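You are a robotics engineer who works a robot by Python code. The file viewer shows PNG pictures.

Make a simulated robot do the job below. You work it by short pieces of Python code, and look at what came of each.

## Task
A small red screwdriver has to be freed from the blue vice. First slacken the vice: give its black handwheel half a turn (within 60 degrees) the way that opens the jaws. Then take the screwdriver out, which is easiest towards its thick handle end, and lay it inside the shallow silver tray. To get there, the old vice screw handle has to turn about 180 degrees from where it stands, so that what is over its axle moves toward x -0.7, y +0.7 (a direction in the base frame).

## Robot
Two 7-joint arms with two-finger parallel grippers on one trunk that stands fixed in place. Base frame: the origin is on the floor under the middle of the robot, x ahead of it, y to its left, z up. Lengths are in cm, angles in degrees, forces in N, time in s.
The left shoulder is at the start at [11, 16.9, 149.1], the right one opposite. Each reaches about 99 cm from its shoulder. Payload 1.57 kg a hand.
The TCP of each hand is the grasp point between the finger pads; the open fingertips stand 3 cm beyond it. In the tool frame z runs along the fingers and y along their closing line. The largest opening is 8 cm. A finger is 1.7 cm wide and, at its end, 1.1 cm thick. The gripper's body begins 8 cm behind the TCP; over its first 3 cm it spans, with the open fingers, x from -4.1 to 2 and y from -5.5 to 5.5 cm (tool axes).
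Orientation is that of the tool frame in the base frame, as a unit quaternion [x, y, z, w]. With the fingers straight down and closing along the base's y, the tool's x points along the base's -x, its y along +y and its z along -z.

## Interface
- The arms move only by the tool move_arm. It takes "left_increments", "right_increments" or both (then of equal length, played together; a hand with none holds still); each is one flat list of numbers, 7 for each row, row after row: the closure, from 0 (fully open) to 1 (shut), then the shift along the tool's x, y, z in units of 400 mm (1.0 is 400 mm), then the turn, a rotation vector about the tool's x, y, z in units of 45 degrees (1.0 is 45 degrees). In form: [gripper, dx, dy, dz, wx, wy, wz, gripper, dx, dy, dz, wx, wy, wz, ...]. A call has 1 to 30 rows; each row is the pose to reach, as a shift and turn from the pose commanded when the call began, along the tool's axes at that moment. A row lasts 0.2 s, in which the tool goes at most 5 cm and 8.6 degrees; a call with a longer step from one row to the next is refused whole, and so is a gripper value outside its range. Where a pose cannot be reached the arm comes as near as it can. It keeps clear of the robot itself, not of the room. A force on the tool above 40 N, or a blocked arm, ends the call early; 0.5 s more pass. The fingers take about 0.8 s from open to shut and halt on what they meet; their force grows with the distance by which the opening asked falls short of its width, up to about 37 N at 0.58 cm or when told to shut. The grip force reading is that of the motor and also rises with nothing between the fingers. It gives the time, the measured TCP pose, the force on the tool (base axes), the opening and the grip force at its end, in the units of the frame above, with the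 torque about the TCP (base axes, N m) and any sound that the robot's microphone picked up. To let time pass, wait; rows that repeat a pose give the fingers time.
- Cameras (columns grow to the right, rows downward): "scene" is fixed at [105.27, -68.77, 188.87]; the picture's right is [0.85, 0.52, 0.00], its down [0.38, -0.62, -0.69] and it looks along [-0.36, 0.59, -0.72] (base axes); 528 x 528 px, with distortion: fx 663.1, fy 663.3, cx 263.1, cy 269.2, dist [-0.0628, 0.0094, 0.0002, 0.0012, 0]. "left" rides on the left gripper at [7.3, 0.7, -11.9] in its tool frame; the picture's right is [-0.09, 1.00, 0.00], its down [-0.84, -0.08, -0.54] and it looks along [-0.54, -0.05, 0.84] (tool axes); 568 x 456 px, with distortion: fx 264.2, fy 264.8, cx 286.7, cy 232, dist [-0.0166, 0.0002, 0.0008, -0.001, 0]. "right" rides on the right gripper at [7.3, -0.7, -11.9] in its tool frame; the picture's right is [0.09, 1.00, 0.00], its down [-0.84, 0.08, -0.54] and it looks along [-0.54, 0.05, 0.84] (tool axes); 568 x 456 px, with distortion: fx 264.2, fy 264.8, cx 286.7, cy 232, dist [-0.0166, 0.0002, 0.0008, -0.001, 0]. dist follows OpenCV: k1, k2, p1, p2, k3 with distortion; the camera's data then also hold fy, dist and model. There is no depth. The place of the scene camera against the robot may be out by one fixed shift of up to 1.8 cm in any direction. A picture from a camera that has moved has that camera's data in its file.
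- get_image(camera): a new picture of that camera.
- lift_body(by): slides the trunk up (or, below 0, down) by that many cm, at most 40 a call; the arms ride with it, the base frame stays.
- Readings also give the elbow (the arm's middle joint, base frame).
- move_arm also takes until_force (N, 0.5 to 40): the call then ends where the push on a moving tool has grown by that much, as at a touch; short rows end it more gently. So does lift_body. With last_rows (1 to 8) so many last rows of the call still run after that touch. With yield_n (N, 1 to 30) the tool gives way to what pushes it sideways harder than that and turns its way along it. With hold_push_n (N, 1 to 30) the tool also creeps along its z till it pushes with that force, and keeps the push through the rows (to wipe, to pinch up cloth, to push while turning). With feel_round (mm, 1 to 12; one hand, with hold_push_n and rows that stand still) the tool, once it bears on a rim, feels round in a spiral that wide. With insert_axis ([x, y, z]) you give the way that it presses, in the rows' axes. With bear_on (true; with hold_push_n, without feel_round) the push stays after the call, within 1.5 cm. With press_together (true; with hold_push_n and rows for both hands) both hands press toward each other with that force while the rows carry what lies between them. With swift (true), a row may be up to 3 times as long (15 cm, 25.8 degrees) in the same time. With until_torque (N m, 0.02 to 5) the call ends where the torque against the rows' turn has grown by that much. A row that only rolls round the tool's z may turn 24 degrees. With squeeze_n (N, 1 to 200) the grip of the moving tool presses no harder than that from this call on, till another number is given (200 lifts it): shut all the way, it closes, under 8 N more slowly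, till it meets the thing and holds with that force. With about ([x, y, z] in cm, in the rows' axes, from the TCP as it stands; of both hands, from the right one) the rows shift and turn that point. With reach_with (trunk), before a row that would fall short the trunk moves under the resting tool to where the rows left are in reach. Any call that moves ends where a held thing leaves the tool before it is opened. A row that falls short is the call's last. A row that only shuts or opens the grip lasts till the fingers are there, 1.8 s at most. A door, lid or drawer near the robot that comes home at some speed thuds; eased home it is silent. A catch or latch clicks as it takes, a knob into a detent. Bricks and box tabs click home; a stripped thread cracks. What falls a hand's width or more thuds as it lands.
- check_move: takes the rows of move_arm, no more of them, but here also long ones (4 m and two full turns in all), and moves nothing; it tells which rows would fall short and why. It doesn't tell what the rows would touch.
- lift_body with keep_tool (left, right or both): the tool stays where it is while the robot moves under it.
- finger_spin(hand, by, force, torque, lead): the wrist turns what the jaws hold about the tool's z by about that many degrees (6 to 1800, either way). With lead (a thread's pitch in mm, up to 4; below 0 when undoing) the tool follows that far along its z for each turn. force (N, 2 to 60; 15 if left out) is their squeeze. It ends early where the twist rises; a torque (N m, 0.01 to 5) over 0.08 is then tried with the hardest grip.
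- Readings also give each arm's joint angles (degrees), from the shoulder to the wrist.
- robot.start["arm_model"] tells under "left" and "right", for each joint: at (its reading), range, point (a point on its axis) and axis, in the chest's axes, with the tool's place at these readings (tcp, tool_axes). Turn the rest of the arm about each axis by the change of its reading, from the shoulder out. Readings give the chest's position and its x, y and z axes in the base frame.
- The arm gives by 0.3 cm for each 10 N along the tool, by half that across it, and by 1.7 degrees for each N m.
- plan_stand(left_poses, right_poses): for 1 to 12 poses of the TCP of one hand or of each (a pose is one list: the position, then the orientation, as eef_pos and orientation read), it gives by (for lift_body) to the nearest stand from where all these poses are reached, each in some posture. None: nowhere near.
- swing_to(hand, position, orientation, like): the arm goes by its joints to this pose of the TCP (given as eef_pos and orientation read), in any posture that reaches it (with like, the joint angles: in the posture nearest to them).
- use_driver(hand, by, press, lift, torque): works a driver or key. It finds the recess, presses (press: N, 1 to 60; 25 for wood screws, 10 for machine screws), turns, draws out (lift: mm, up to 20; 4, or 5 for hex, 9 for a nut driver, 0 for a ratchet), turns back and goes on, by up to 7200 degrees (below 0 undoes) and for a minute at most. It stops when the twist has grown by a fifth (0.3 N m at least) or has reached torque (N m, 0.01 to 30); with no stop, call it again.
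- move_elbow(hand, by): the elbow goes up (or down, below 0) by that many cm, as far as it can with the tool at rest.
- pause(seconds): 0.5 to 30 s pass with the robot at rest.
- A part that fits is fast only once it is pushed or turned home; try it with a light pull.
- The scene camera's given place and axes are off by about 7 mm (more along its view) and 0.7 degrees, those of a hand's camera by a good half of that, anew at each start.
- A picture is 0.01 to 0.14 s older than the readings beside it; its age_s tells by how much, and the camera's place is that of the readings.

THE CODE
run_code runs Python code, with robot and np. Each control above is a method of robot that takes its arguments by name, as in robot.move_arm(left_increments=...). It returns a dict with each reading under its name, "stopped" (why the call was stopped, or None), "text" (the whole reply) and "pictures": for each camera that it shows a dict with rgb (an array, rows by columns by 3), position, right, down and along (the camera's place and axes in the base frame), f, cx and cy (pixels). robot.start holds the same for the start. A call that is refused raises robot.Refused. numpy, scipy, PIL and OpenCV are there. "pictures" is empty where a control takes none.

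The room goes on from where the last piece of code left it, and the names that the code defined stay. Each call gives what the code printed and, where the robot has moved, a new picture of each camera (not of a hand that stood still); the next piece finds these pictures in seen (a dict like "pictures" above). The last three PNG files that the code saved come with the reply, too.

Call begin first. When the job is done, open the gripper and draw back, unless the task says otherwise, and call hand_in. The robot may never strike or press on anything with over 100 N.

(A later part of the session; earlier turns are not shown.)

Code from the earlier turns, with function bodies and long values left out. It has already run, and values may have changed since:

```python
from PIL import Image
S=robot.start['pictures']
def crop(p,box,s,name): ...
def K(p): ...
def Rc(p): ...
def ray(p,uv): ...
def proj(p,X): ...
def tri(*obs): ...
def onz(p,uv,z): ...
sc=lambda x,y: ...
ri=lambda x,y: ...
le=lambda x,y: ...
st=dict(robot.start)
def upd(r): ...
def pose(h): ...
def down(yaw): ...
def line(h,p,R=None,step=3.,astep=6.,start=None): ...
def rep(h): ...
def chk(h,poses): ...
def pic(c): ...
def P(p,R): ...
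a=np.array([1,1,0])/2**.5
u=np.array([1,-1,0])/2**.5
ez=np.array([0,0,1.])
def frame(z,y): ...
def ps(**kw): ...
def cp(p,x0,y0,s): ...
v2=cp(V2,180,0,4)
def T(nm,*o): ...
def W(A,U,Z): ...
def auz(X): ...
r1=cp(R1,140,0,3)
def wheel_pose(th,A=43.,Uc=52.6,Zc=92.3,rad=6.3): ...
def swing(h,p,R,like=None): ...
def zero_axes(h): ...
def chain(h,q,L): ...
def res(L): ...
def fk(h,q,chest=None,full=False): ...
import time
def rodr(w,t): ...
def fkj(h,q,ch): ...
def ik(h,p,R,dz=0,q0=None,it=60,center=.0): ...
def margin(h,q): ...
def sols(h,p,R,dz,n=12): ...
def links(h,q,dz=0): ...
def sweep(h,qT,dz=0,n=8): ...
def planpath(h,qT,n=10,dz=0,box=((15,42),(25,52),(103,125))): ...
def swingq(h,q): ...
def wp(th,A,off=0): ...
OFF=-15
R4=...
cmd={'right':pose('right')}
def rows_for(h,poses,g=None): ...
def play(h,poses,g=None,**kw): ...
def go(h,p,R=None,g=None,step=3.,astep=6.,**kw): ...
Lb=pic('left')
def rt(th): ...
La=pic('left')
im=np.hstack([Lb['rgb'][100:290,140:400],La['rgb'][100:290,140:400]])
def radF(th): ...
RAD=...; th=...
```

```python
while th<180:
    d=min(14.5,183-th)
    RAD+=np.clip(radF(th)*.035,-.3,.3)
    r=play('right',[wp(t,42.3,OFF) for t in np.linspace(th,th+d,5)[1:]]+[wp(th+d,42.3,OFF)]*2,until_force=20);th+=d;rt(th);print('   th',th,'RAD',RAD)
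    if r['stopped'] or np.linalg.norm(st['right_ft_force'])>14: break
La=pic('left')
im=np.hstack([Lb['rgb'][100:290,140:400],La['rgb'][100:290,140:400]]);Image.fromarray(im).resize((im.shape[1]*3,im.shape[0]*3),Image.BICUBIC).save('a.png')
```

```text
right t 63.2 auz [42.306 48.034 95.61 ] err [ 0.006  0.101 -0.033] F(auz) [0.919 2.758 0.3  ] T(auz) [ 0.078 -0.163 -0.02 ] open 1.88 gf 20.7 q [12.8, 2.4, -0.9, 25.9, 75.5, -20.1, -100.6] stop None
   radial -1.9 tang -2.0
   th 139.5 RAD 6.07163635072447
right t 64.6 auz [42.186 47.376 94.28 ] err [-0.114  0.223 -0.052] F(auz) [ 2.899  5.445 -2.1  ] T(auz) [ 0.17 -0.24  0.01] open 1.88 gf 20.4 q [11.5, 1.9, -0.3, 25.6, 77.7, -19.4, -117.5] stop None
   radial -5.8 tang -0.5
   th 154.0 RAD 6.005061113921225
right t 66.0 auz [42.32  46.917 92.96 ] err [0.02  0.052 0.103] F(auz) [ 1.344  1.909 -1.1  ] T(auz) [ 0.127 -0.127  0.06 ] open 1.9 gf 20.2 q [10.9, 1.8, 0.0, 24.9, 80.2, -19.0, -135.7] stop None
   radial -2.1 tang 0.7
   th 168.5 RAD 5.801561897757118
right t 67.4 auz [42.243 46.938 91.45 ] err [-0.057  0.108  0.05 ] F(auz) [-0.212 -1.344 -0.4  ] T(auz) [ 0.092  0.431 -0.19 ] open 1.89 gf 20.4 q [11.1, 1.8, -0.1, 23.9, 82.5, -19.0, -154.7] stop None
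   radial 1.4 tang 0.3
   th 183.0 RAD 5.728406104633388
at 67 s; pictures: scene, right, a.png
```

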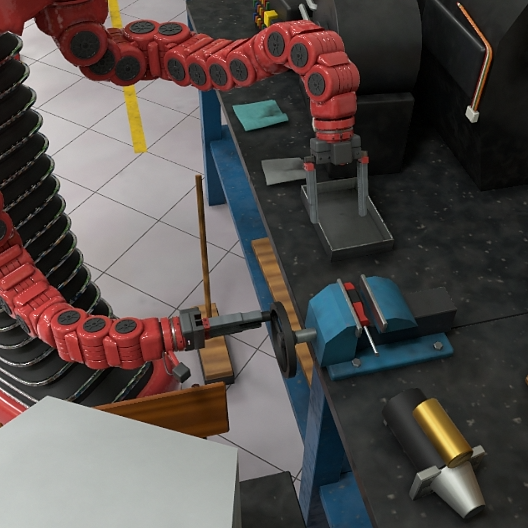

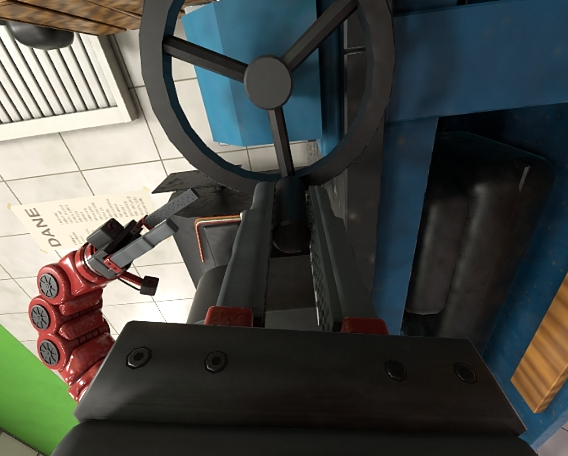

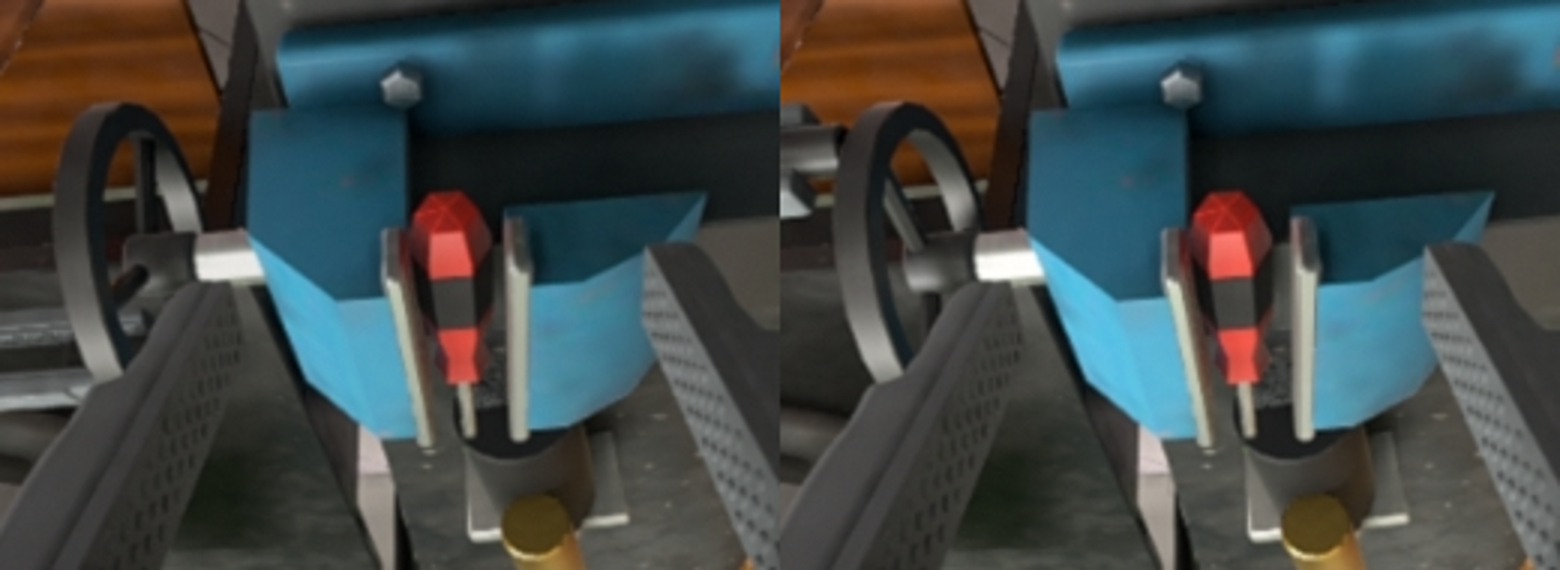

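```python
r=play('right',[wp(183,42.3,OFF)]*6,g=0.35)
ps_=line('right',*wp(183,35.5,OFF-8),step=1.,start=cmd['right'])
ps_=[(p,R) for p,R in ps_]
r=chk('right',ps_)
if 'every row' in r['text']:
    r=play('right',ps_,until_force=8)
    R6=pic('right')
```

```text
right t 70.4 auz [42.25  46.917 91.5  ] err [-0.05   0.087  0.1  ] F(auz) [0.  0.  0.8] T(auz) [-0.021  0.007  0.06 ] open 5.22 gf 0.0 q [11.0, 1.8, -0.2, 24.0, 82.3, -18.9, -154.1] stop None
every row is in reach
right t 73.8 auz [35.412 46.909 91.34 ] err [-0.088  0.08  -0.06 ] F(auz) [ 0.354 -0.636 -0.2  ] T(auz) [ 0.    -0.014  0.01 ] open 5.22 gf 0.0 q [20.9, -0.6, 1.5, 26.1, 87.2, -22.0, -146.3] stop None
at 74 s; pictures: scene, right
```

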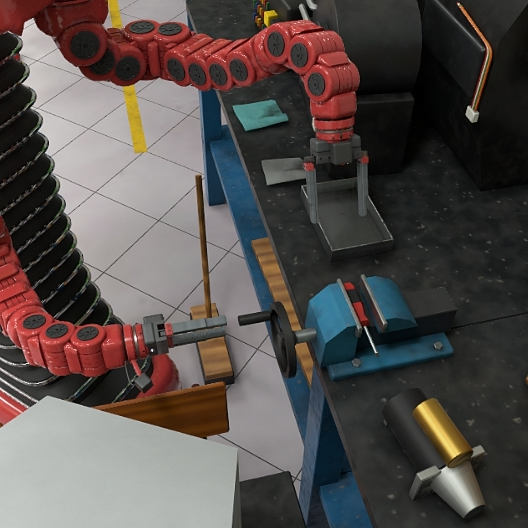

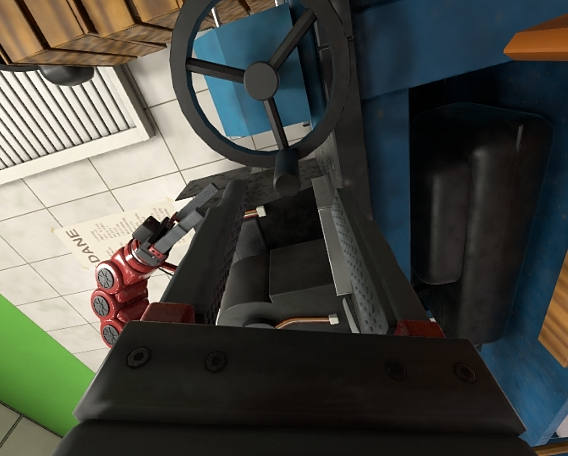

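```python
def ona(p,uv,A):
    o,d=ray(p,uv); return o+d*(A-o@a)/(d@a)
h_=ona(R6,(261,80),47.);p_=ona(R6,(286,183),41.);v=auz(p_-h_);print('pin angle now',np.degrees(np.arctan2(v[2],v[1]))%360)
h_=ona(R4,(275.2,79),47.);p_=ona(R4,(290,187.3),41.);v=auz(p_-h_);print('pin angle before',np.degrees(np.arctan2(v[2],v[1])))
for z in(89.5,90.3,91): print(z,[auz(onz(S['left'],p,z)).round(1) for p in((282,127),(353,185),(485,56))])
G=W(61.4,60.6,96.4);Gt=W(70,27,89.5)
def gp(G,la,lu=0,d=2.2,side=1):
    z=-ez+a*np.tan(np.radians(la))+u*np.tan(np.radians(lu));z/=np.linalg.norm(z)
    y=np.cross(z,-u*side);return G-d*z,frame(z,y)
t0=time.time()
for h,opts in(('right',((25,0),(35,0),(45,0),(55,0))),('left',((30,20),(45,15),(55,0),(0,40)))):
    for la,lu in opts:
        out=[]
        for dz in(12,5,-2,-9,-16):
            q0=[10,28,-5,10,-10,-30,50] if h=='right' else [5,28,-5,10,-10,-30,-40]
            e,q=ik(h,*gp(G,la,lu),dz,q0,center=5);e2,q2=ik(h,*gp(Gt,la,lu),dz,q,center=5)
            out.append(f'{dz}: {e:.1f}/{margin(h,q):.0f} {e2:.1f}/{margin(h,q2):.0f}')
        print(h,la,lu,out)
print(time.time()-t0)
```

```text
pin angle now 183.09989810448639
pin angle before 0.14408467394448407
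89.5 [array([64. , 31.2, 89.5]), array([77.8, 30.7, 89.5]), array([77.7,  8.8, 89.5])]
90.3 [array([63.9, 31. , 90.3]), array([77.4, 30.6, 90.3]), array([77.3,  9.1, 90.3])]
91 [array([63.8, 30.9, 91. ]), array([77.1, 30.5, 91. ]), array([77. ,  9.4, 91. ])]
right 25 0 ['12: 6.4/24 3.9/38', '5: 5.0/21 2.4/29', '-2: 4.8/14 1.2/20', '-9: 5.1/8 0.9/13', '-16: 6.5/3 1.2/6']
right 35 0 ['12: 4.9/32 1.4/34', '5: 2.8/21 0.0/26', '-2: 2.2/16 0.0/24', '-9: 2.5/8 0.0/13', '-16: 3.5/1 0.0/9']
right 45 0 ['12: 3.0/30 0.0/31', '5: 0.9/26 0.0/14', '-2: 0.0/19 0.0/15', '-9: 0.0/16 0.0/39', '-16: 0.4/4 0.0/5']
right 55 0 ['12: 1.9/34 0.0/41', '5: 0.0/35 0.0/40', '-2: 0.0/37 0.0/40', '-9: 0.0/32 0.0/39', '-16: 0.0/24 0.0/38']
left 30 20 ['12: 3.6/32 0.0/21', '5: 2.0/21 5.0/0', '-2: 1.2/16 7.6/0', '-9: 1.4/9 0.0/2', '-16: 2.5/4 0.0/2']
left 45 15 ['12: 5.2/36 0.0/19', '5: 2.8/27 0.0/3', '-2: 1.8/19 9.2/0', '-9: 1.8/11 11.0/0', '-16: 2.6/3 10.6/0']
left 55 0 ['12: 8.8/36 0.0/21', '5: 6.1/28 0.0/1', '-2: 5.9/24 0.0/3', '-9: 5.0/14 9.2/0', '-16: 5.0/7 10.2/0']
left 0 40 ['12: 3.6/33 0.0/27', '5: 1.8/22 0.0/8', '-2: 0.9/17 0.6/0', '-9: 0.9/10 1.8/0', '-16: 1.9/2 0.0/0']
4.0662994384765625
at 74 s; pictures: none, as the robot has not moved
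```

```python
r=upd(robot.lift_body(by=16));cmd={};rep('right');print(st['chest position'])
LA=52
pre=gp(G,LA,d=9.5)
e,qP=ik('right',*pre,-16-2,[10,28,-5,10,-10,-30,50],center=8);print(e,qP.round(0),margin('right',qP))
QB=planpath('right',qP,n=7,box=((28,58),(44,58),(108,125)))
```

```text
right pos [ 58.39  -8.26 107.34] z [ 0.707  0.708 -0.004] y [-0.244  0.238 -0.94 ] F [-0.2, 0.1, 0.4] T [0.0, -0.01, 0.01] open 5.22 gf 0.0 q [20.8, -0.5, 1.7, 26.2, 87.5, -21.9, -145.8] stopped None
[0.4, 0.06, 142.36]
0.0002475221693354145 [ 19.  22. -12.  14.  25. -28.  51.] 32.801536640098305
cost 11.250390879989242
[  20.    3.   -1.   24.   79.  -23. -118.] tcp [ 39.  50. 108.] cam [ 27.  55. 104.] z [ 1.  -0.  -0.1] elb [  3.  35. 105.] wr [ 17.  50. 109.]
[ 18.   6.  -3.  23.  70. -24. -90.] tcp [ 43.  51. 109.] cam [ 30.  55. 104.] z [ 1.  -0.1 -0.1] elb [  7.  38. 107.] wr [ 22.  53. 112.]
[ 17.   9.  -5.  21.  62. -25. -61.] tcp [ 47.  52. 111.] cam [ 34.  54. 106.] z [ 1.  -0.1 -0.2] elb [ 11.  41. 110.] wr [ 26.  55. 115.]
[ 16.  12.  -7.  19.  53. -26. -33.] tcp [ 51.  52. 113.] cam [ 37.  51. 110.] z [ 0.9 -0.2 -0.3] elb [ 15.  43. 114.] wr [ 31.  56. 119.]
[ 15.  15.  -9.  17.  44. -27.  -5.] tcp [ 54.  52. 115.] cam [ 41.  49. 116.] z [ 0.9 -0.2 -0.4] elb [ 18.  44. 118.] wr [ 35.  56. 123.]
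[ 15.  19. -11.  16.  36. -27.  23.] tcp [ 57.  52. 118.] cam [ 44.  48. 122.] z [ 0.9 -0.2 -0.5] elb [ 21.  45. 123.] wr [ 38.  56. 128.]
[ 19.  22. -12.  14.  25. -28.  51.] tcp [ 54.  61. 120.] cam [ 45.  53. 128.] z [ 0.8 -0.  -0.6] elb [ 21.  49. 128.] wr [ 37.  61. 133.]
at 76 s; pictures: scene, right, left
```

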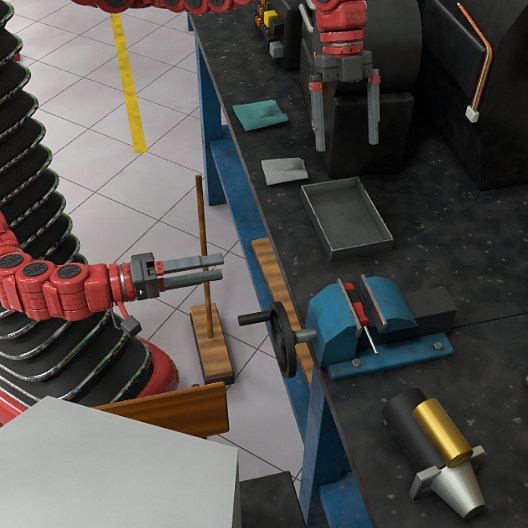

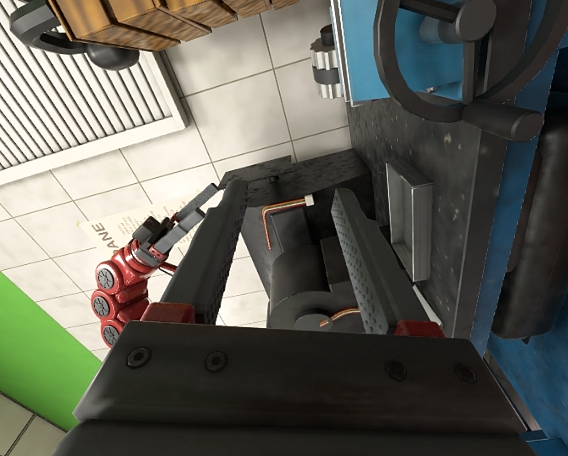

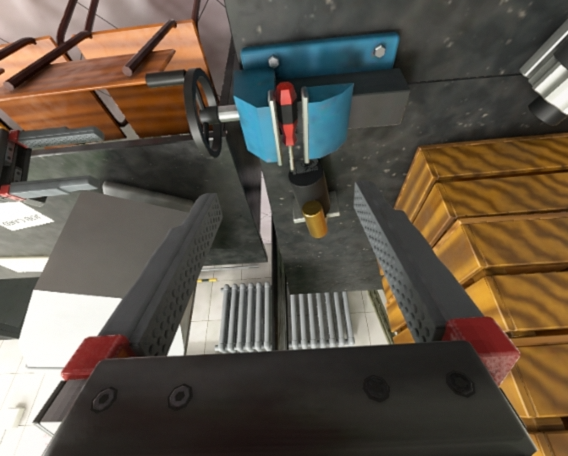

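```python
RT0=seen['right']
for q in QB:
    err,dq=swingq('right',q)
    if err>1.5 or dq>25 or st['stopped']: break
R7=pic('right')
```

```text
right pos [ 62.64  -7.48 108.21] z [ 0.683  0.729 -0.053] y [-0.533  0.447 -0.719] F [-1.4, -1.4, 0.0] T [0.0, 0.0, -0.02] open 5.22 gf 0.0 q [19.2, 2.4, 0.1, 24.6, 80.2, -22.6, -117.8] stopped None
   t 77.7 err 0.1 dq 1 chest 142.48
right pos [ 66.66  -5.95 109.6 ] z [ 0.649  0.751 -0.124] y [-0.733  0.573 -0.367] F [0.3, 0.6, 0.2] T [0.04, 0.01, 0.01] open 5.22 gf 0.0 q [18.2, 5.6, -2.2, 23.1, 70.8, -23.8, -88.9] stopped None
   t 79.0 err 0.2 dq 2 chest 142.48
right pos [ 70.23  -3.98 111.12] z [ 0.61   0.769 -0.192] y [-0.777  0.627  0.045] F [0.5, 0.6, -0.3] T [-0.01, 0.0, 0.01] open 5.22 gf 0.2 q [16.1, 8.7, -3.8, 21.4, 63.1, -24.5, -60.5] stopped None
   t 80.2 err 0.1 dq 2 chest 142.57
right pos [ 73.06  -1.19 113.11] z [ 0.555  0.784 -0.277] y [-0.653  0.617  0.439] F [-0.4, -0.5, -0.3] T [-0.04, 0.02, -0.01] open 5.22 gf 0.0 q [14.3, 11.9, -5.6, 19.8, 55.0, -25.6, -31.8] stopped None
   t 81.6 err 0.2 dq 3 chest 142.57
right pos [ 75.1    1.92 115.42] z [ 0.498  0.781 -0.377] y [-0.383  0.588  0.713] F [-0.2, -0.1, 0.2] T [0.0, -0.03, -0.01] open 5.22 gf 0.0 q [12.5, 15.0, -7.4, 18.2, 46.6, -26.8, -3.7] stopped None
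   t 83.5 err 0.1 dq 4 chest 142.57
right pos [ 76.99   3.27 117.97] z [ 0.467  0.738 -0.487] y [-0.     0.551  0.834] F [1.0, 0.3, 0.1] T [0.01, 0.04, -0.01] open 5.22 gf 0.0 q [11.0, 18.3, -8.3, 16.6, 38.9, -28.0, 24.4] stopped None
   t 84.8 err 0.2 dq 6 chest 142.57
right pos [ 81.06  -4.77 120.31] z [ 0.562  0.558 -0.611] y [0.432 0.432 0.792] F [0.5, 0.2, -0.8] T [-0.02, -0.01, 0.05] open 5.22 gf 0.0 q [15.7, 21.4, -9.4, 15.3, 26.8, -28.9, 51.8] stopped None
   t 86.9 err 0.1 dq 5 chest 142.62
at 87 s; pictures: scene, right
```

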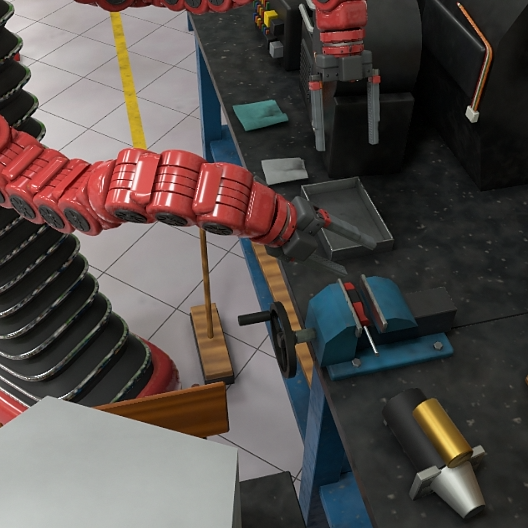

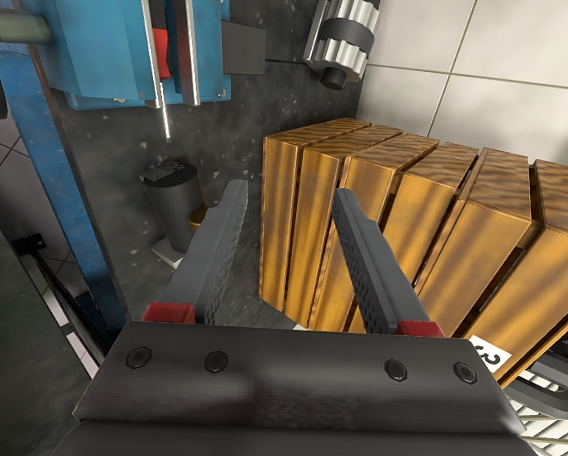

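```python
r=upd(robot.lift_body(by=-9));R8=pic('right');rep('right')
r=upd(robot.lift_body(by=-8.5,until_force=8));R9=pic('right');L9=pic('left');rep('right');rep('left');print(st['chest position'])
crop(R7,(100,0,260,160),5,'a.png');crop(R8,(130,20,290,180),5,'b.png');crop(R9,(190,50,350,210),5,'c.png')
```

```text
right pos [ 80.93  -4.72 111.52] z [ 0.56   0.557 -0.614] y [0.435 0.433 0.79 ] F [0.7, -0.1, 0.2] T [0.02, -0.01, -0.01] open 5.22 gf 0.0 q [19.0, 21.6, -12.1, 14.8, 24.3, -28.6, 51.8] stopped None
right pos [ 81.    -4.7  102.94] z [ 0.558  0.556 -0.616] y [0.437 0.434 0.788] F [0.9, -1.0, -0.3] T [-0.01, 0.0, 0.0] open 5.22 gf 0.0 q [19.2, 21.6, -12.3, 14.7, 24.1, -28.6, 51.7] stopped None
left pos [ 70.36  16.6  107.55] z [ 0.296 -0.302 -0.906] y [ 0.707  0.707 -0.005] F [0.4, -0.5, -0.3] T [-0.03, 0.03, -0.02] open 7.98 gf 0.1 q [59.3, 30.2, -33.4, 9.5, 16.4, -35.6, -29.7] stopped None
[0.46, 0.1, 125.11]
at 95 s; pictures: scene, right, left, a.png, b.png, c.png
```

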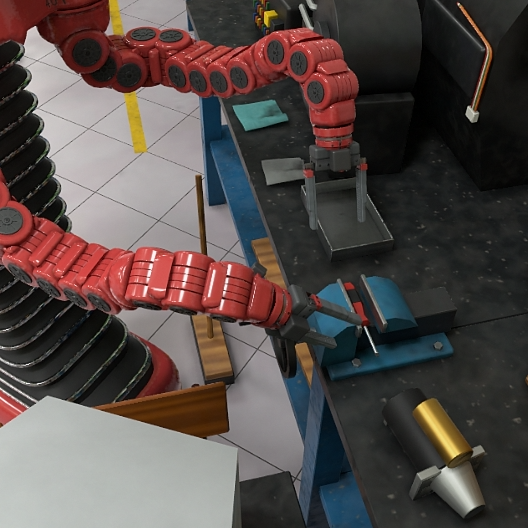

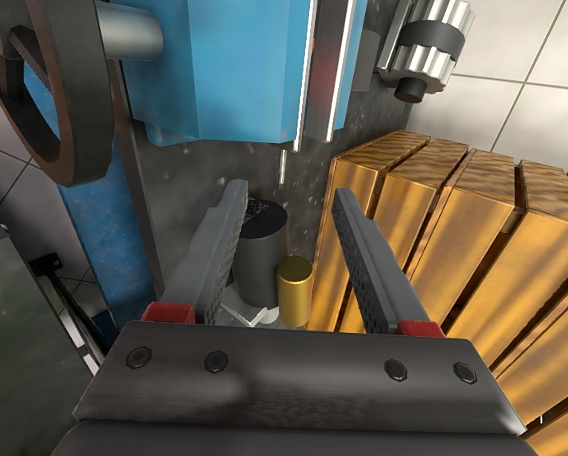

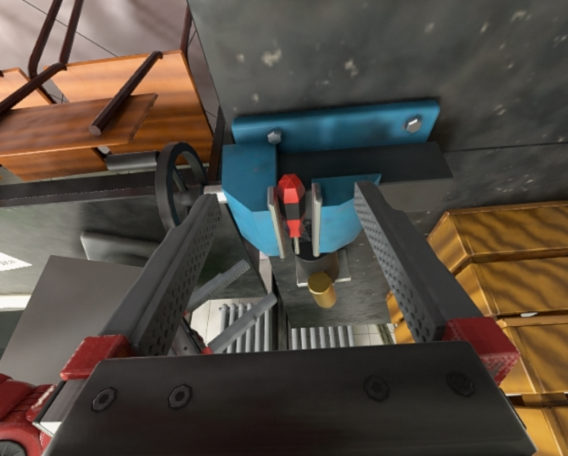

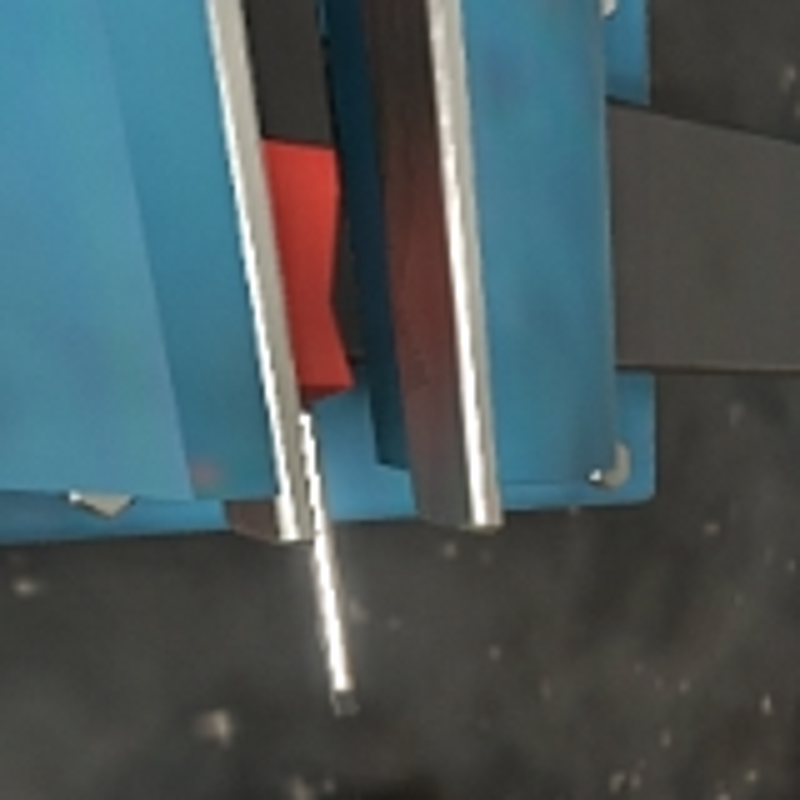

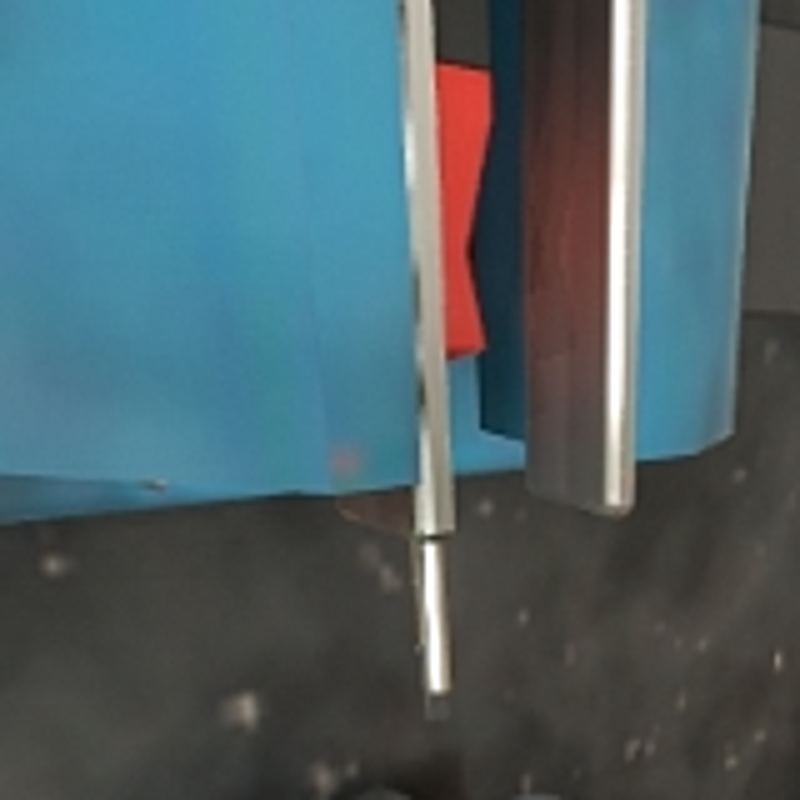

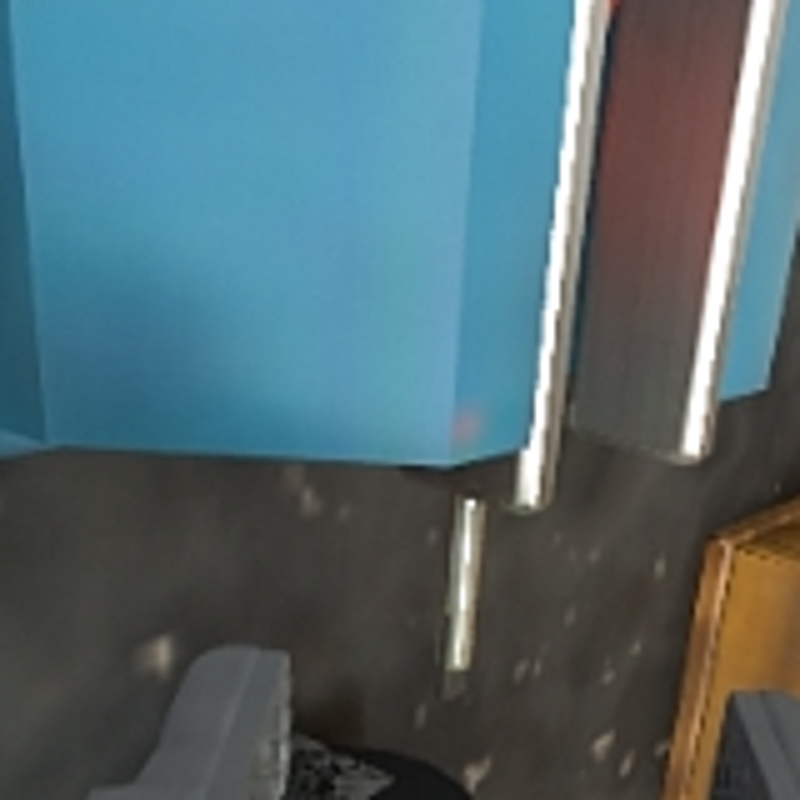

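```python
r7=cp(R7,100,0,5);r8=cp(R8,130,20,5);r9=cp(R9,190,50,5)
T('tip',r7(343,712),r8(436,718),r9(452,698))
T('shaft end bright',r7(340,690),r8(435,692),r9(455,669))
T('tip all',r7(343,712),r8(436,718),r9(452,698),r1(225,873),v2(525,876))
T('jaw1 far top',r7(292,541),r8(436,535),r9(530,511))
T('jaw2 far top',r7(484,528),r8(620,515),r9(694,464))
T('body far top',r7(190,498),r8(325,493),r9(452,466))
T('red end R',r7(352,387),r8(483,350))
T('black end R',r7(333,148),r8(488,68))
```

```text
tip                          [87.945 -0.794 96.792]  a,u,z= [61.624 62.748 96.792] [0.04, 0.03, 0.04]
shaft end bright             [87.576 -0.406 96.788]  a,u,z= [61.638 62.213 96.788] [0.02, 0.03, 0.03]
tip all                      [87.819 -0.834 96.594]  a,u,z= [61.508 62.687 96.594] [0.2, 0.26, 0.23, 0.59, 0.08]
jaw1 far top                 [83.431  0.841 99.474]  a,u,z= [59.59  58.4   99.474] [0.06, 0.11, 0.06]
jaw2 far top                 [86.713  4.067 99.432]  a,u,z= [64.191 58.44  99.432] [0.07, 0.08, 0.04]
body far top                 [81.374  0.039 99.552]  a,u,z= [57.568 57.513 99.552] [0.02, 0.04, 0.01]
red end R                    [83.404  4.558 97.961]  a,u,z= [62.198 55.752 97.961] [0.0, 0.0]
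black end R                  [80.535  7.538 98.174]  a,u,z= [62.277 51.617 98.174] [0.02, 0.02]
at 95 s; pictures: none, as the robot has not moved
```

```python
G=W(61.55,61.0,96.6)
cmd={'right':pose('right')}
r=go('right',*gp(G,LA,d=7),g=0.67,step=.6,until_force=5)
ps_=line('right',*gp(G,LA,d=2.0),step=.7,start=cmd['right'])
r=chk('right',ps_)
if 'every row' in r['text'] and not st['stopped']:
    r=play('right',ps_+ps_[-1:],until_force=4)
R10=pic('right');crop(R10,(200,100,380,280),5,'a.png');crop(pic('left'),(230,160,370,300),6,'b.png');crop(pic('scene'),(290,270,430,400),6,'c.png')
```

```text
right t 96.4 auz [ 56.144  61.136 100.84 ] err [ 0.11   0.136 -0.07 ] F(auz) [-0.212 -0.212  0.6  ] T(auz) [-0.014 -0.014  0.   ] open 2.64 gf 0.0 q [19.0, 23.2, -12.2, 11.1, 25.8, -25.5, 49.1] stop None
every row is in reach
right t 99.5 auz [59.878 61.08  97.91 ] err [-0.096  0.08   0.079] F(auz) [-0.141  0.99   0.2  ] T(auz) [-0.014  0.     0.01 ] open 2.64 gf 0.0 q [15.0, 27.3, -10.7, 3.1, 33.9, -18.7, 40.8] stop None
at 100 s; pictures: scene, right, a.png, b.png, c.png
```

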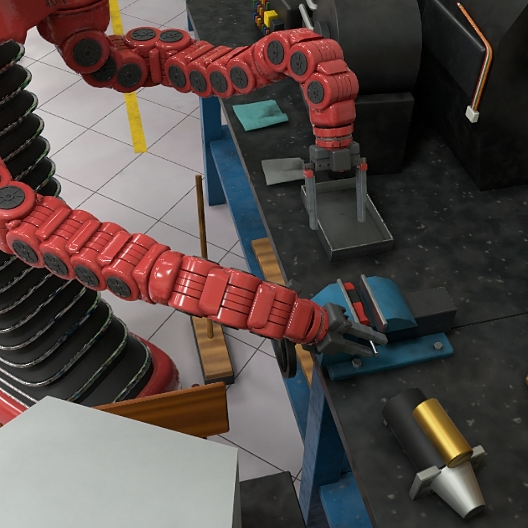

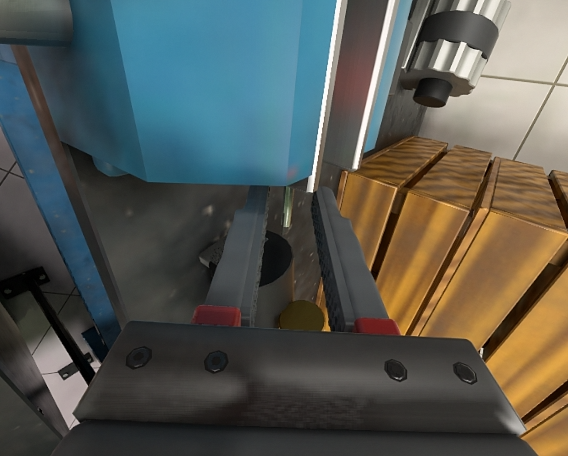

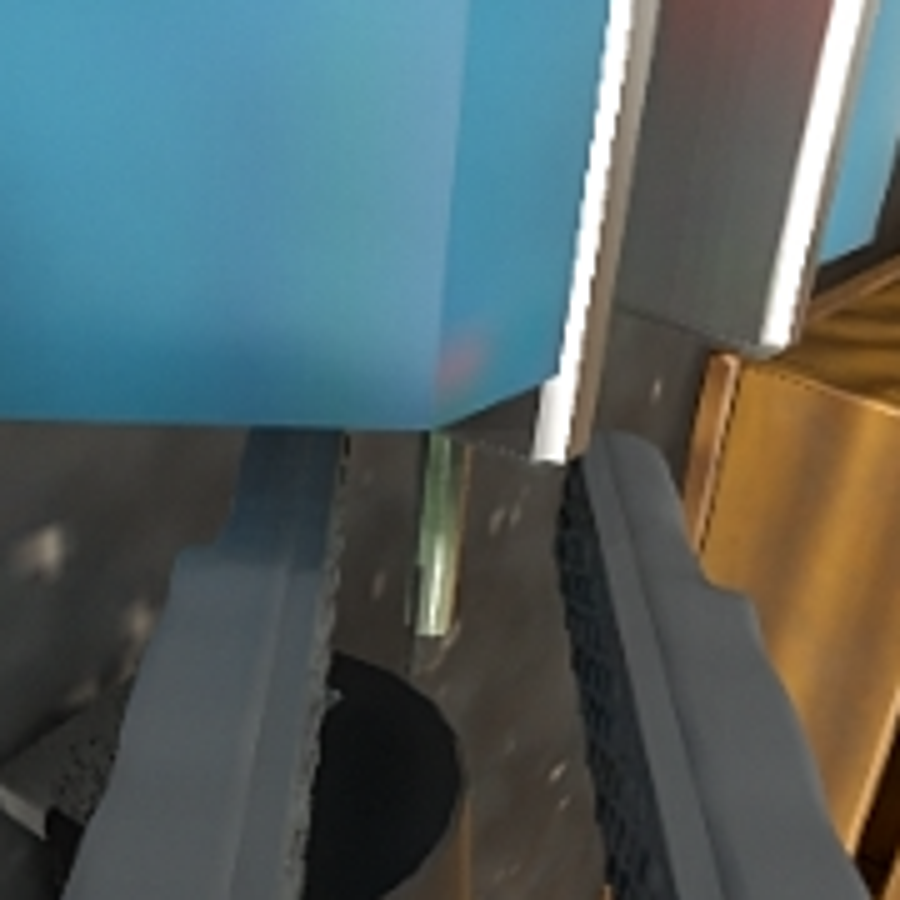

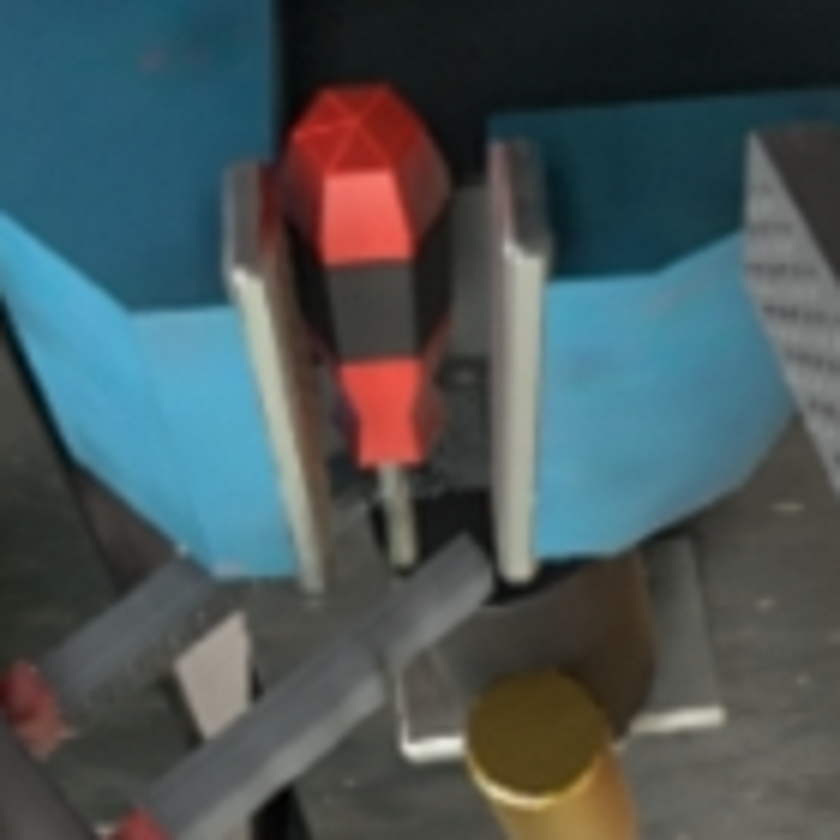

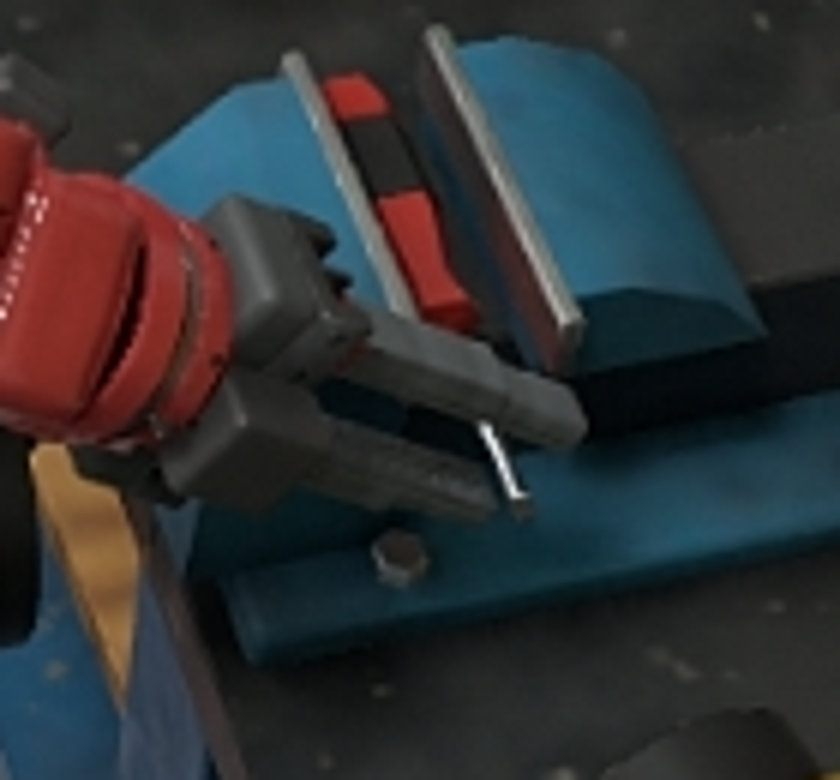

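```python
from PIL import ImageDraw
def overlay(p,box,s,name,segs):
    im=Image.fromarray(p['rgb']).crop(box);im=im.resize((im.width*s,im.height*s),Image.BICUBIC);d=ImageDraw.Draw(im)
    for pts,col in segs:
        uv=(proj(p,pts)-box[:2]+.5)*s-.5;d.line([tuple(x) for x in uv],fill=col,width=1)
    im.save(name)
def fingers(h):
    p,R=pose(h);o=st[h+'_opening']/2;sg=[]
    for s in(-1,1):
        sg.append(([p+R.apply(v) for v in([.85,s*o,-1],[.85,s*o,3],[-.85,s*o,3],[-.85,s*o,-1])],'yellow'))
    return sg
segs=fingers('right')+[([W(61.55,56,96.6),W(61.55,62.7,96.6)],'lime')]
overlay(pic('left'),(250,210,340,300),10,'a.png',segs);overlay(pic('scene'),(330,310,400,380),12,'b.png',segs);overlay(pic('right'),(240,160,340,260),9,'c.png',segs)
```

```text
at 100 s; pictures: a.png, b.png, c.png
```

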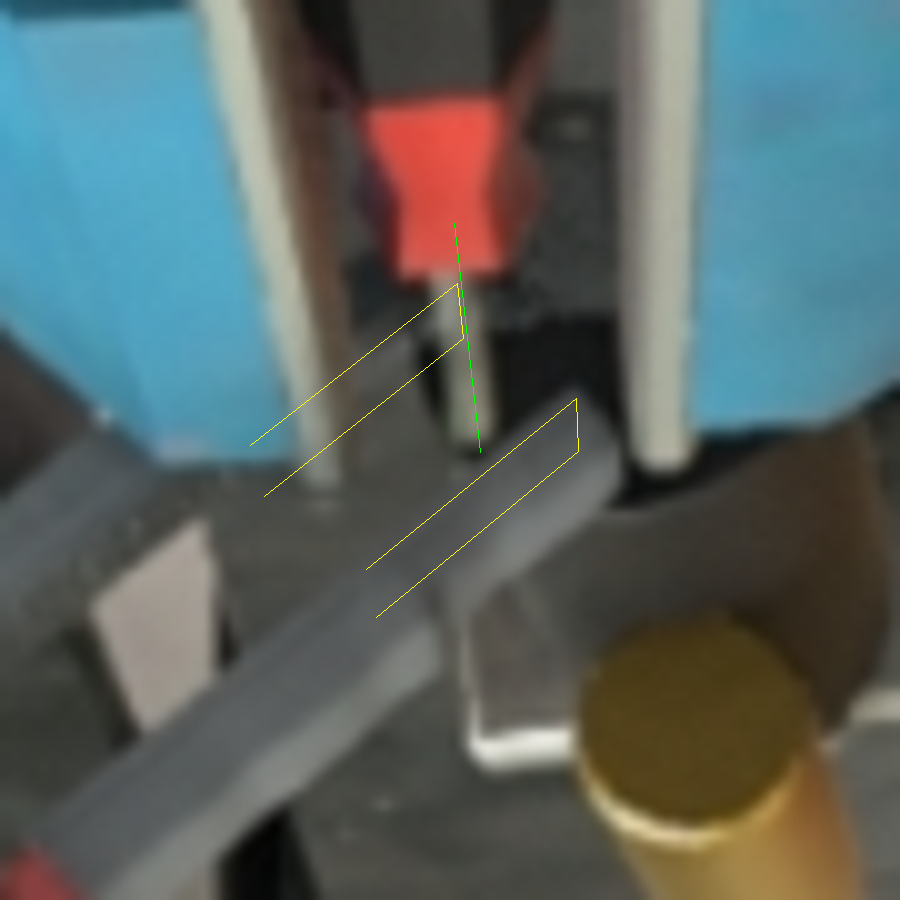

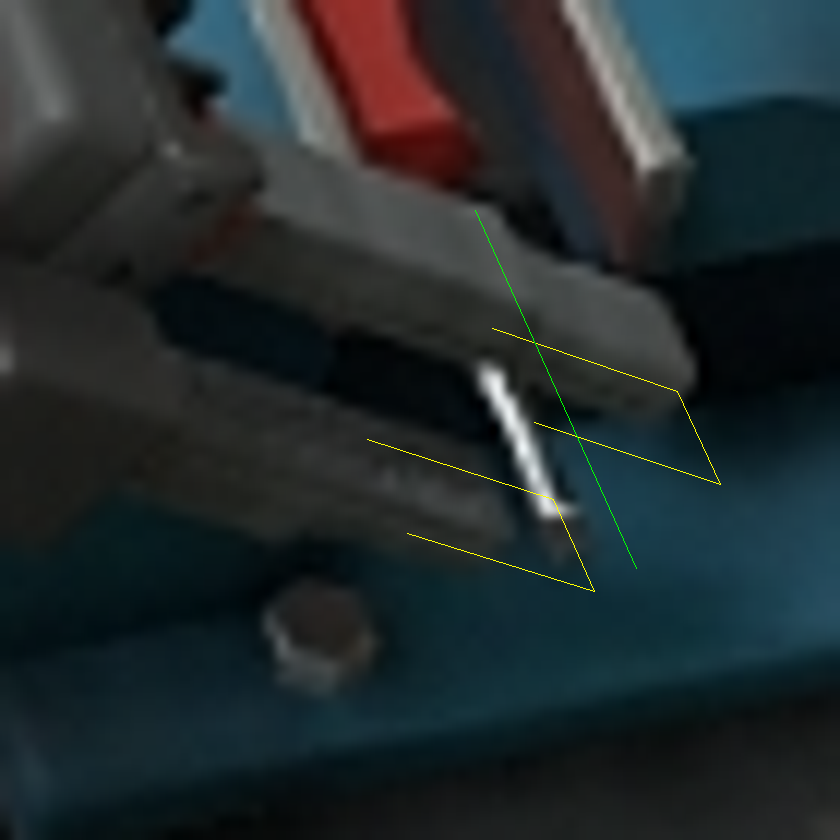

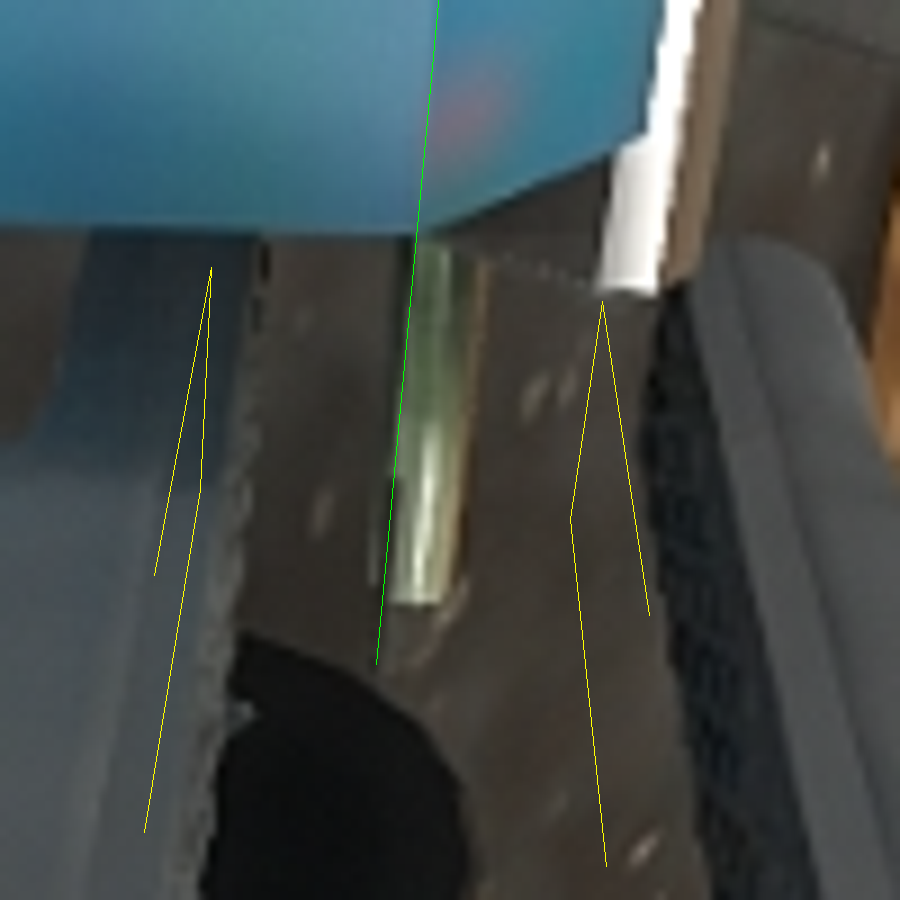

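```python
pG,RG=gp(G,LA,d=1.8); pG=pG+RG.apply([0,-0.08,0])
r=play('right',[(pG,RG)]*3)
r=play('right',[(pG,RG)]*9,g=[.75,.8,.85,.88,.91,.94,1,1,1],squeeze_n=200)
crop(pic('left'),(230,160,370,300),6,'a.png')
```

```text
right t 100.2 auz [60.033 60.896 97.52 ] err [-0.049 -0.104 -0.125] F(auz) [-0.707  0.    -0.2  ] T(auz) [0.028 0.014 0.   ] open 2.64 gf 0.0 q [14.6, 27.4, -10.4, 2.8, 34.4, -18.5, 40.3] stop None
right t 103.0 auz [59.998 60.931 97.5  ] err [-0.084 -0.069 -0.145] F(auz) [ 0.    -0.141  0.5  ] T(auz) [0.042 0.    0.   ] open 0.45 gf 36.5 q [15.1, 27.1, -10.8, 3.2, 33.7, -18.6, 40.6] stop None
at 103 s; pictures: scene, right, a.png
```

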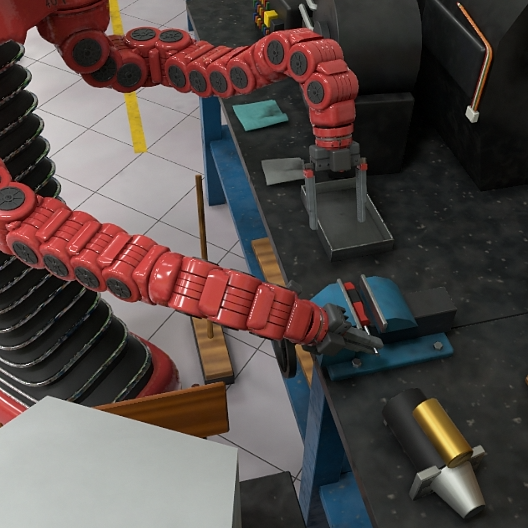

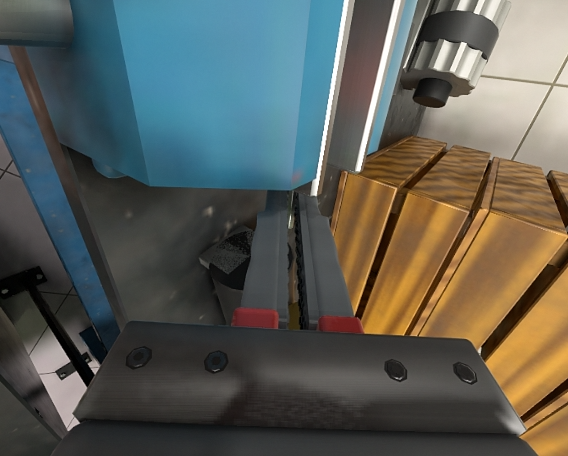

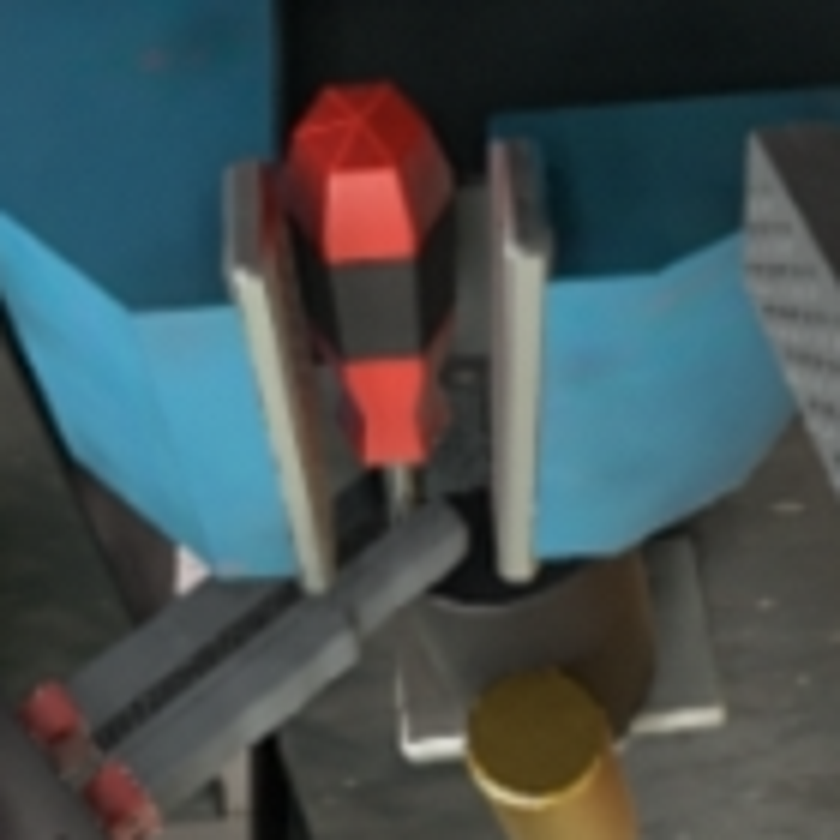

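```python
r=go('right',pG-u*1.0+a*0.3+ez*0.4,RG,step=.2,until_force=6)
if not r['stopped']:
    r=go('right',pG-u*1.0+a*0.35+ez*1.8,RG,step=.25,until_force=6)
crop(pic('left'),(230,160,370,300),6,'a.png');crop(pic('scene'),(290,250,430,380),6,'b.png')
```

```text
right t 104.7 auz [60.472 59.977 98.12 ] err [ 0.089 -0.023  0.075] F(auz) [-0.707 -0.283 -1.5  ] T(auz) [-0.085 -0.014  0.01 ] open 0.45 gf 37.3 q [16.6, 26.9, -12.6, 3.7, 31.0, -18.6, 43.4] stop None
right t 106.3 auz [60.408 59.97  99.27 ] err [-0.024 -0.03  -0.175] F(auz) [ 1.344  0.919 -0.6  ] T(auz) [-0.085  0.    -0.01 ] open 0.45 gf 37.4 q [17.6, 27.1, -13.3, 4.1, 29.9, -19.2, 45.3] stop None
at 106 s; pictures: scene, right, a.png, b.png
```

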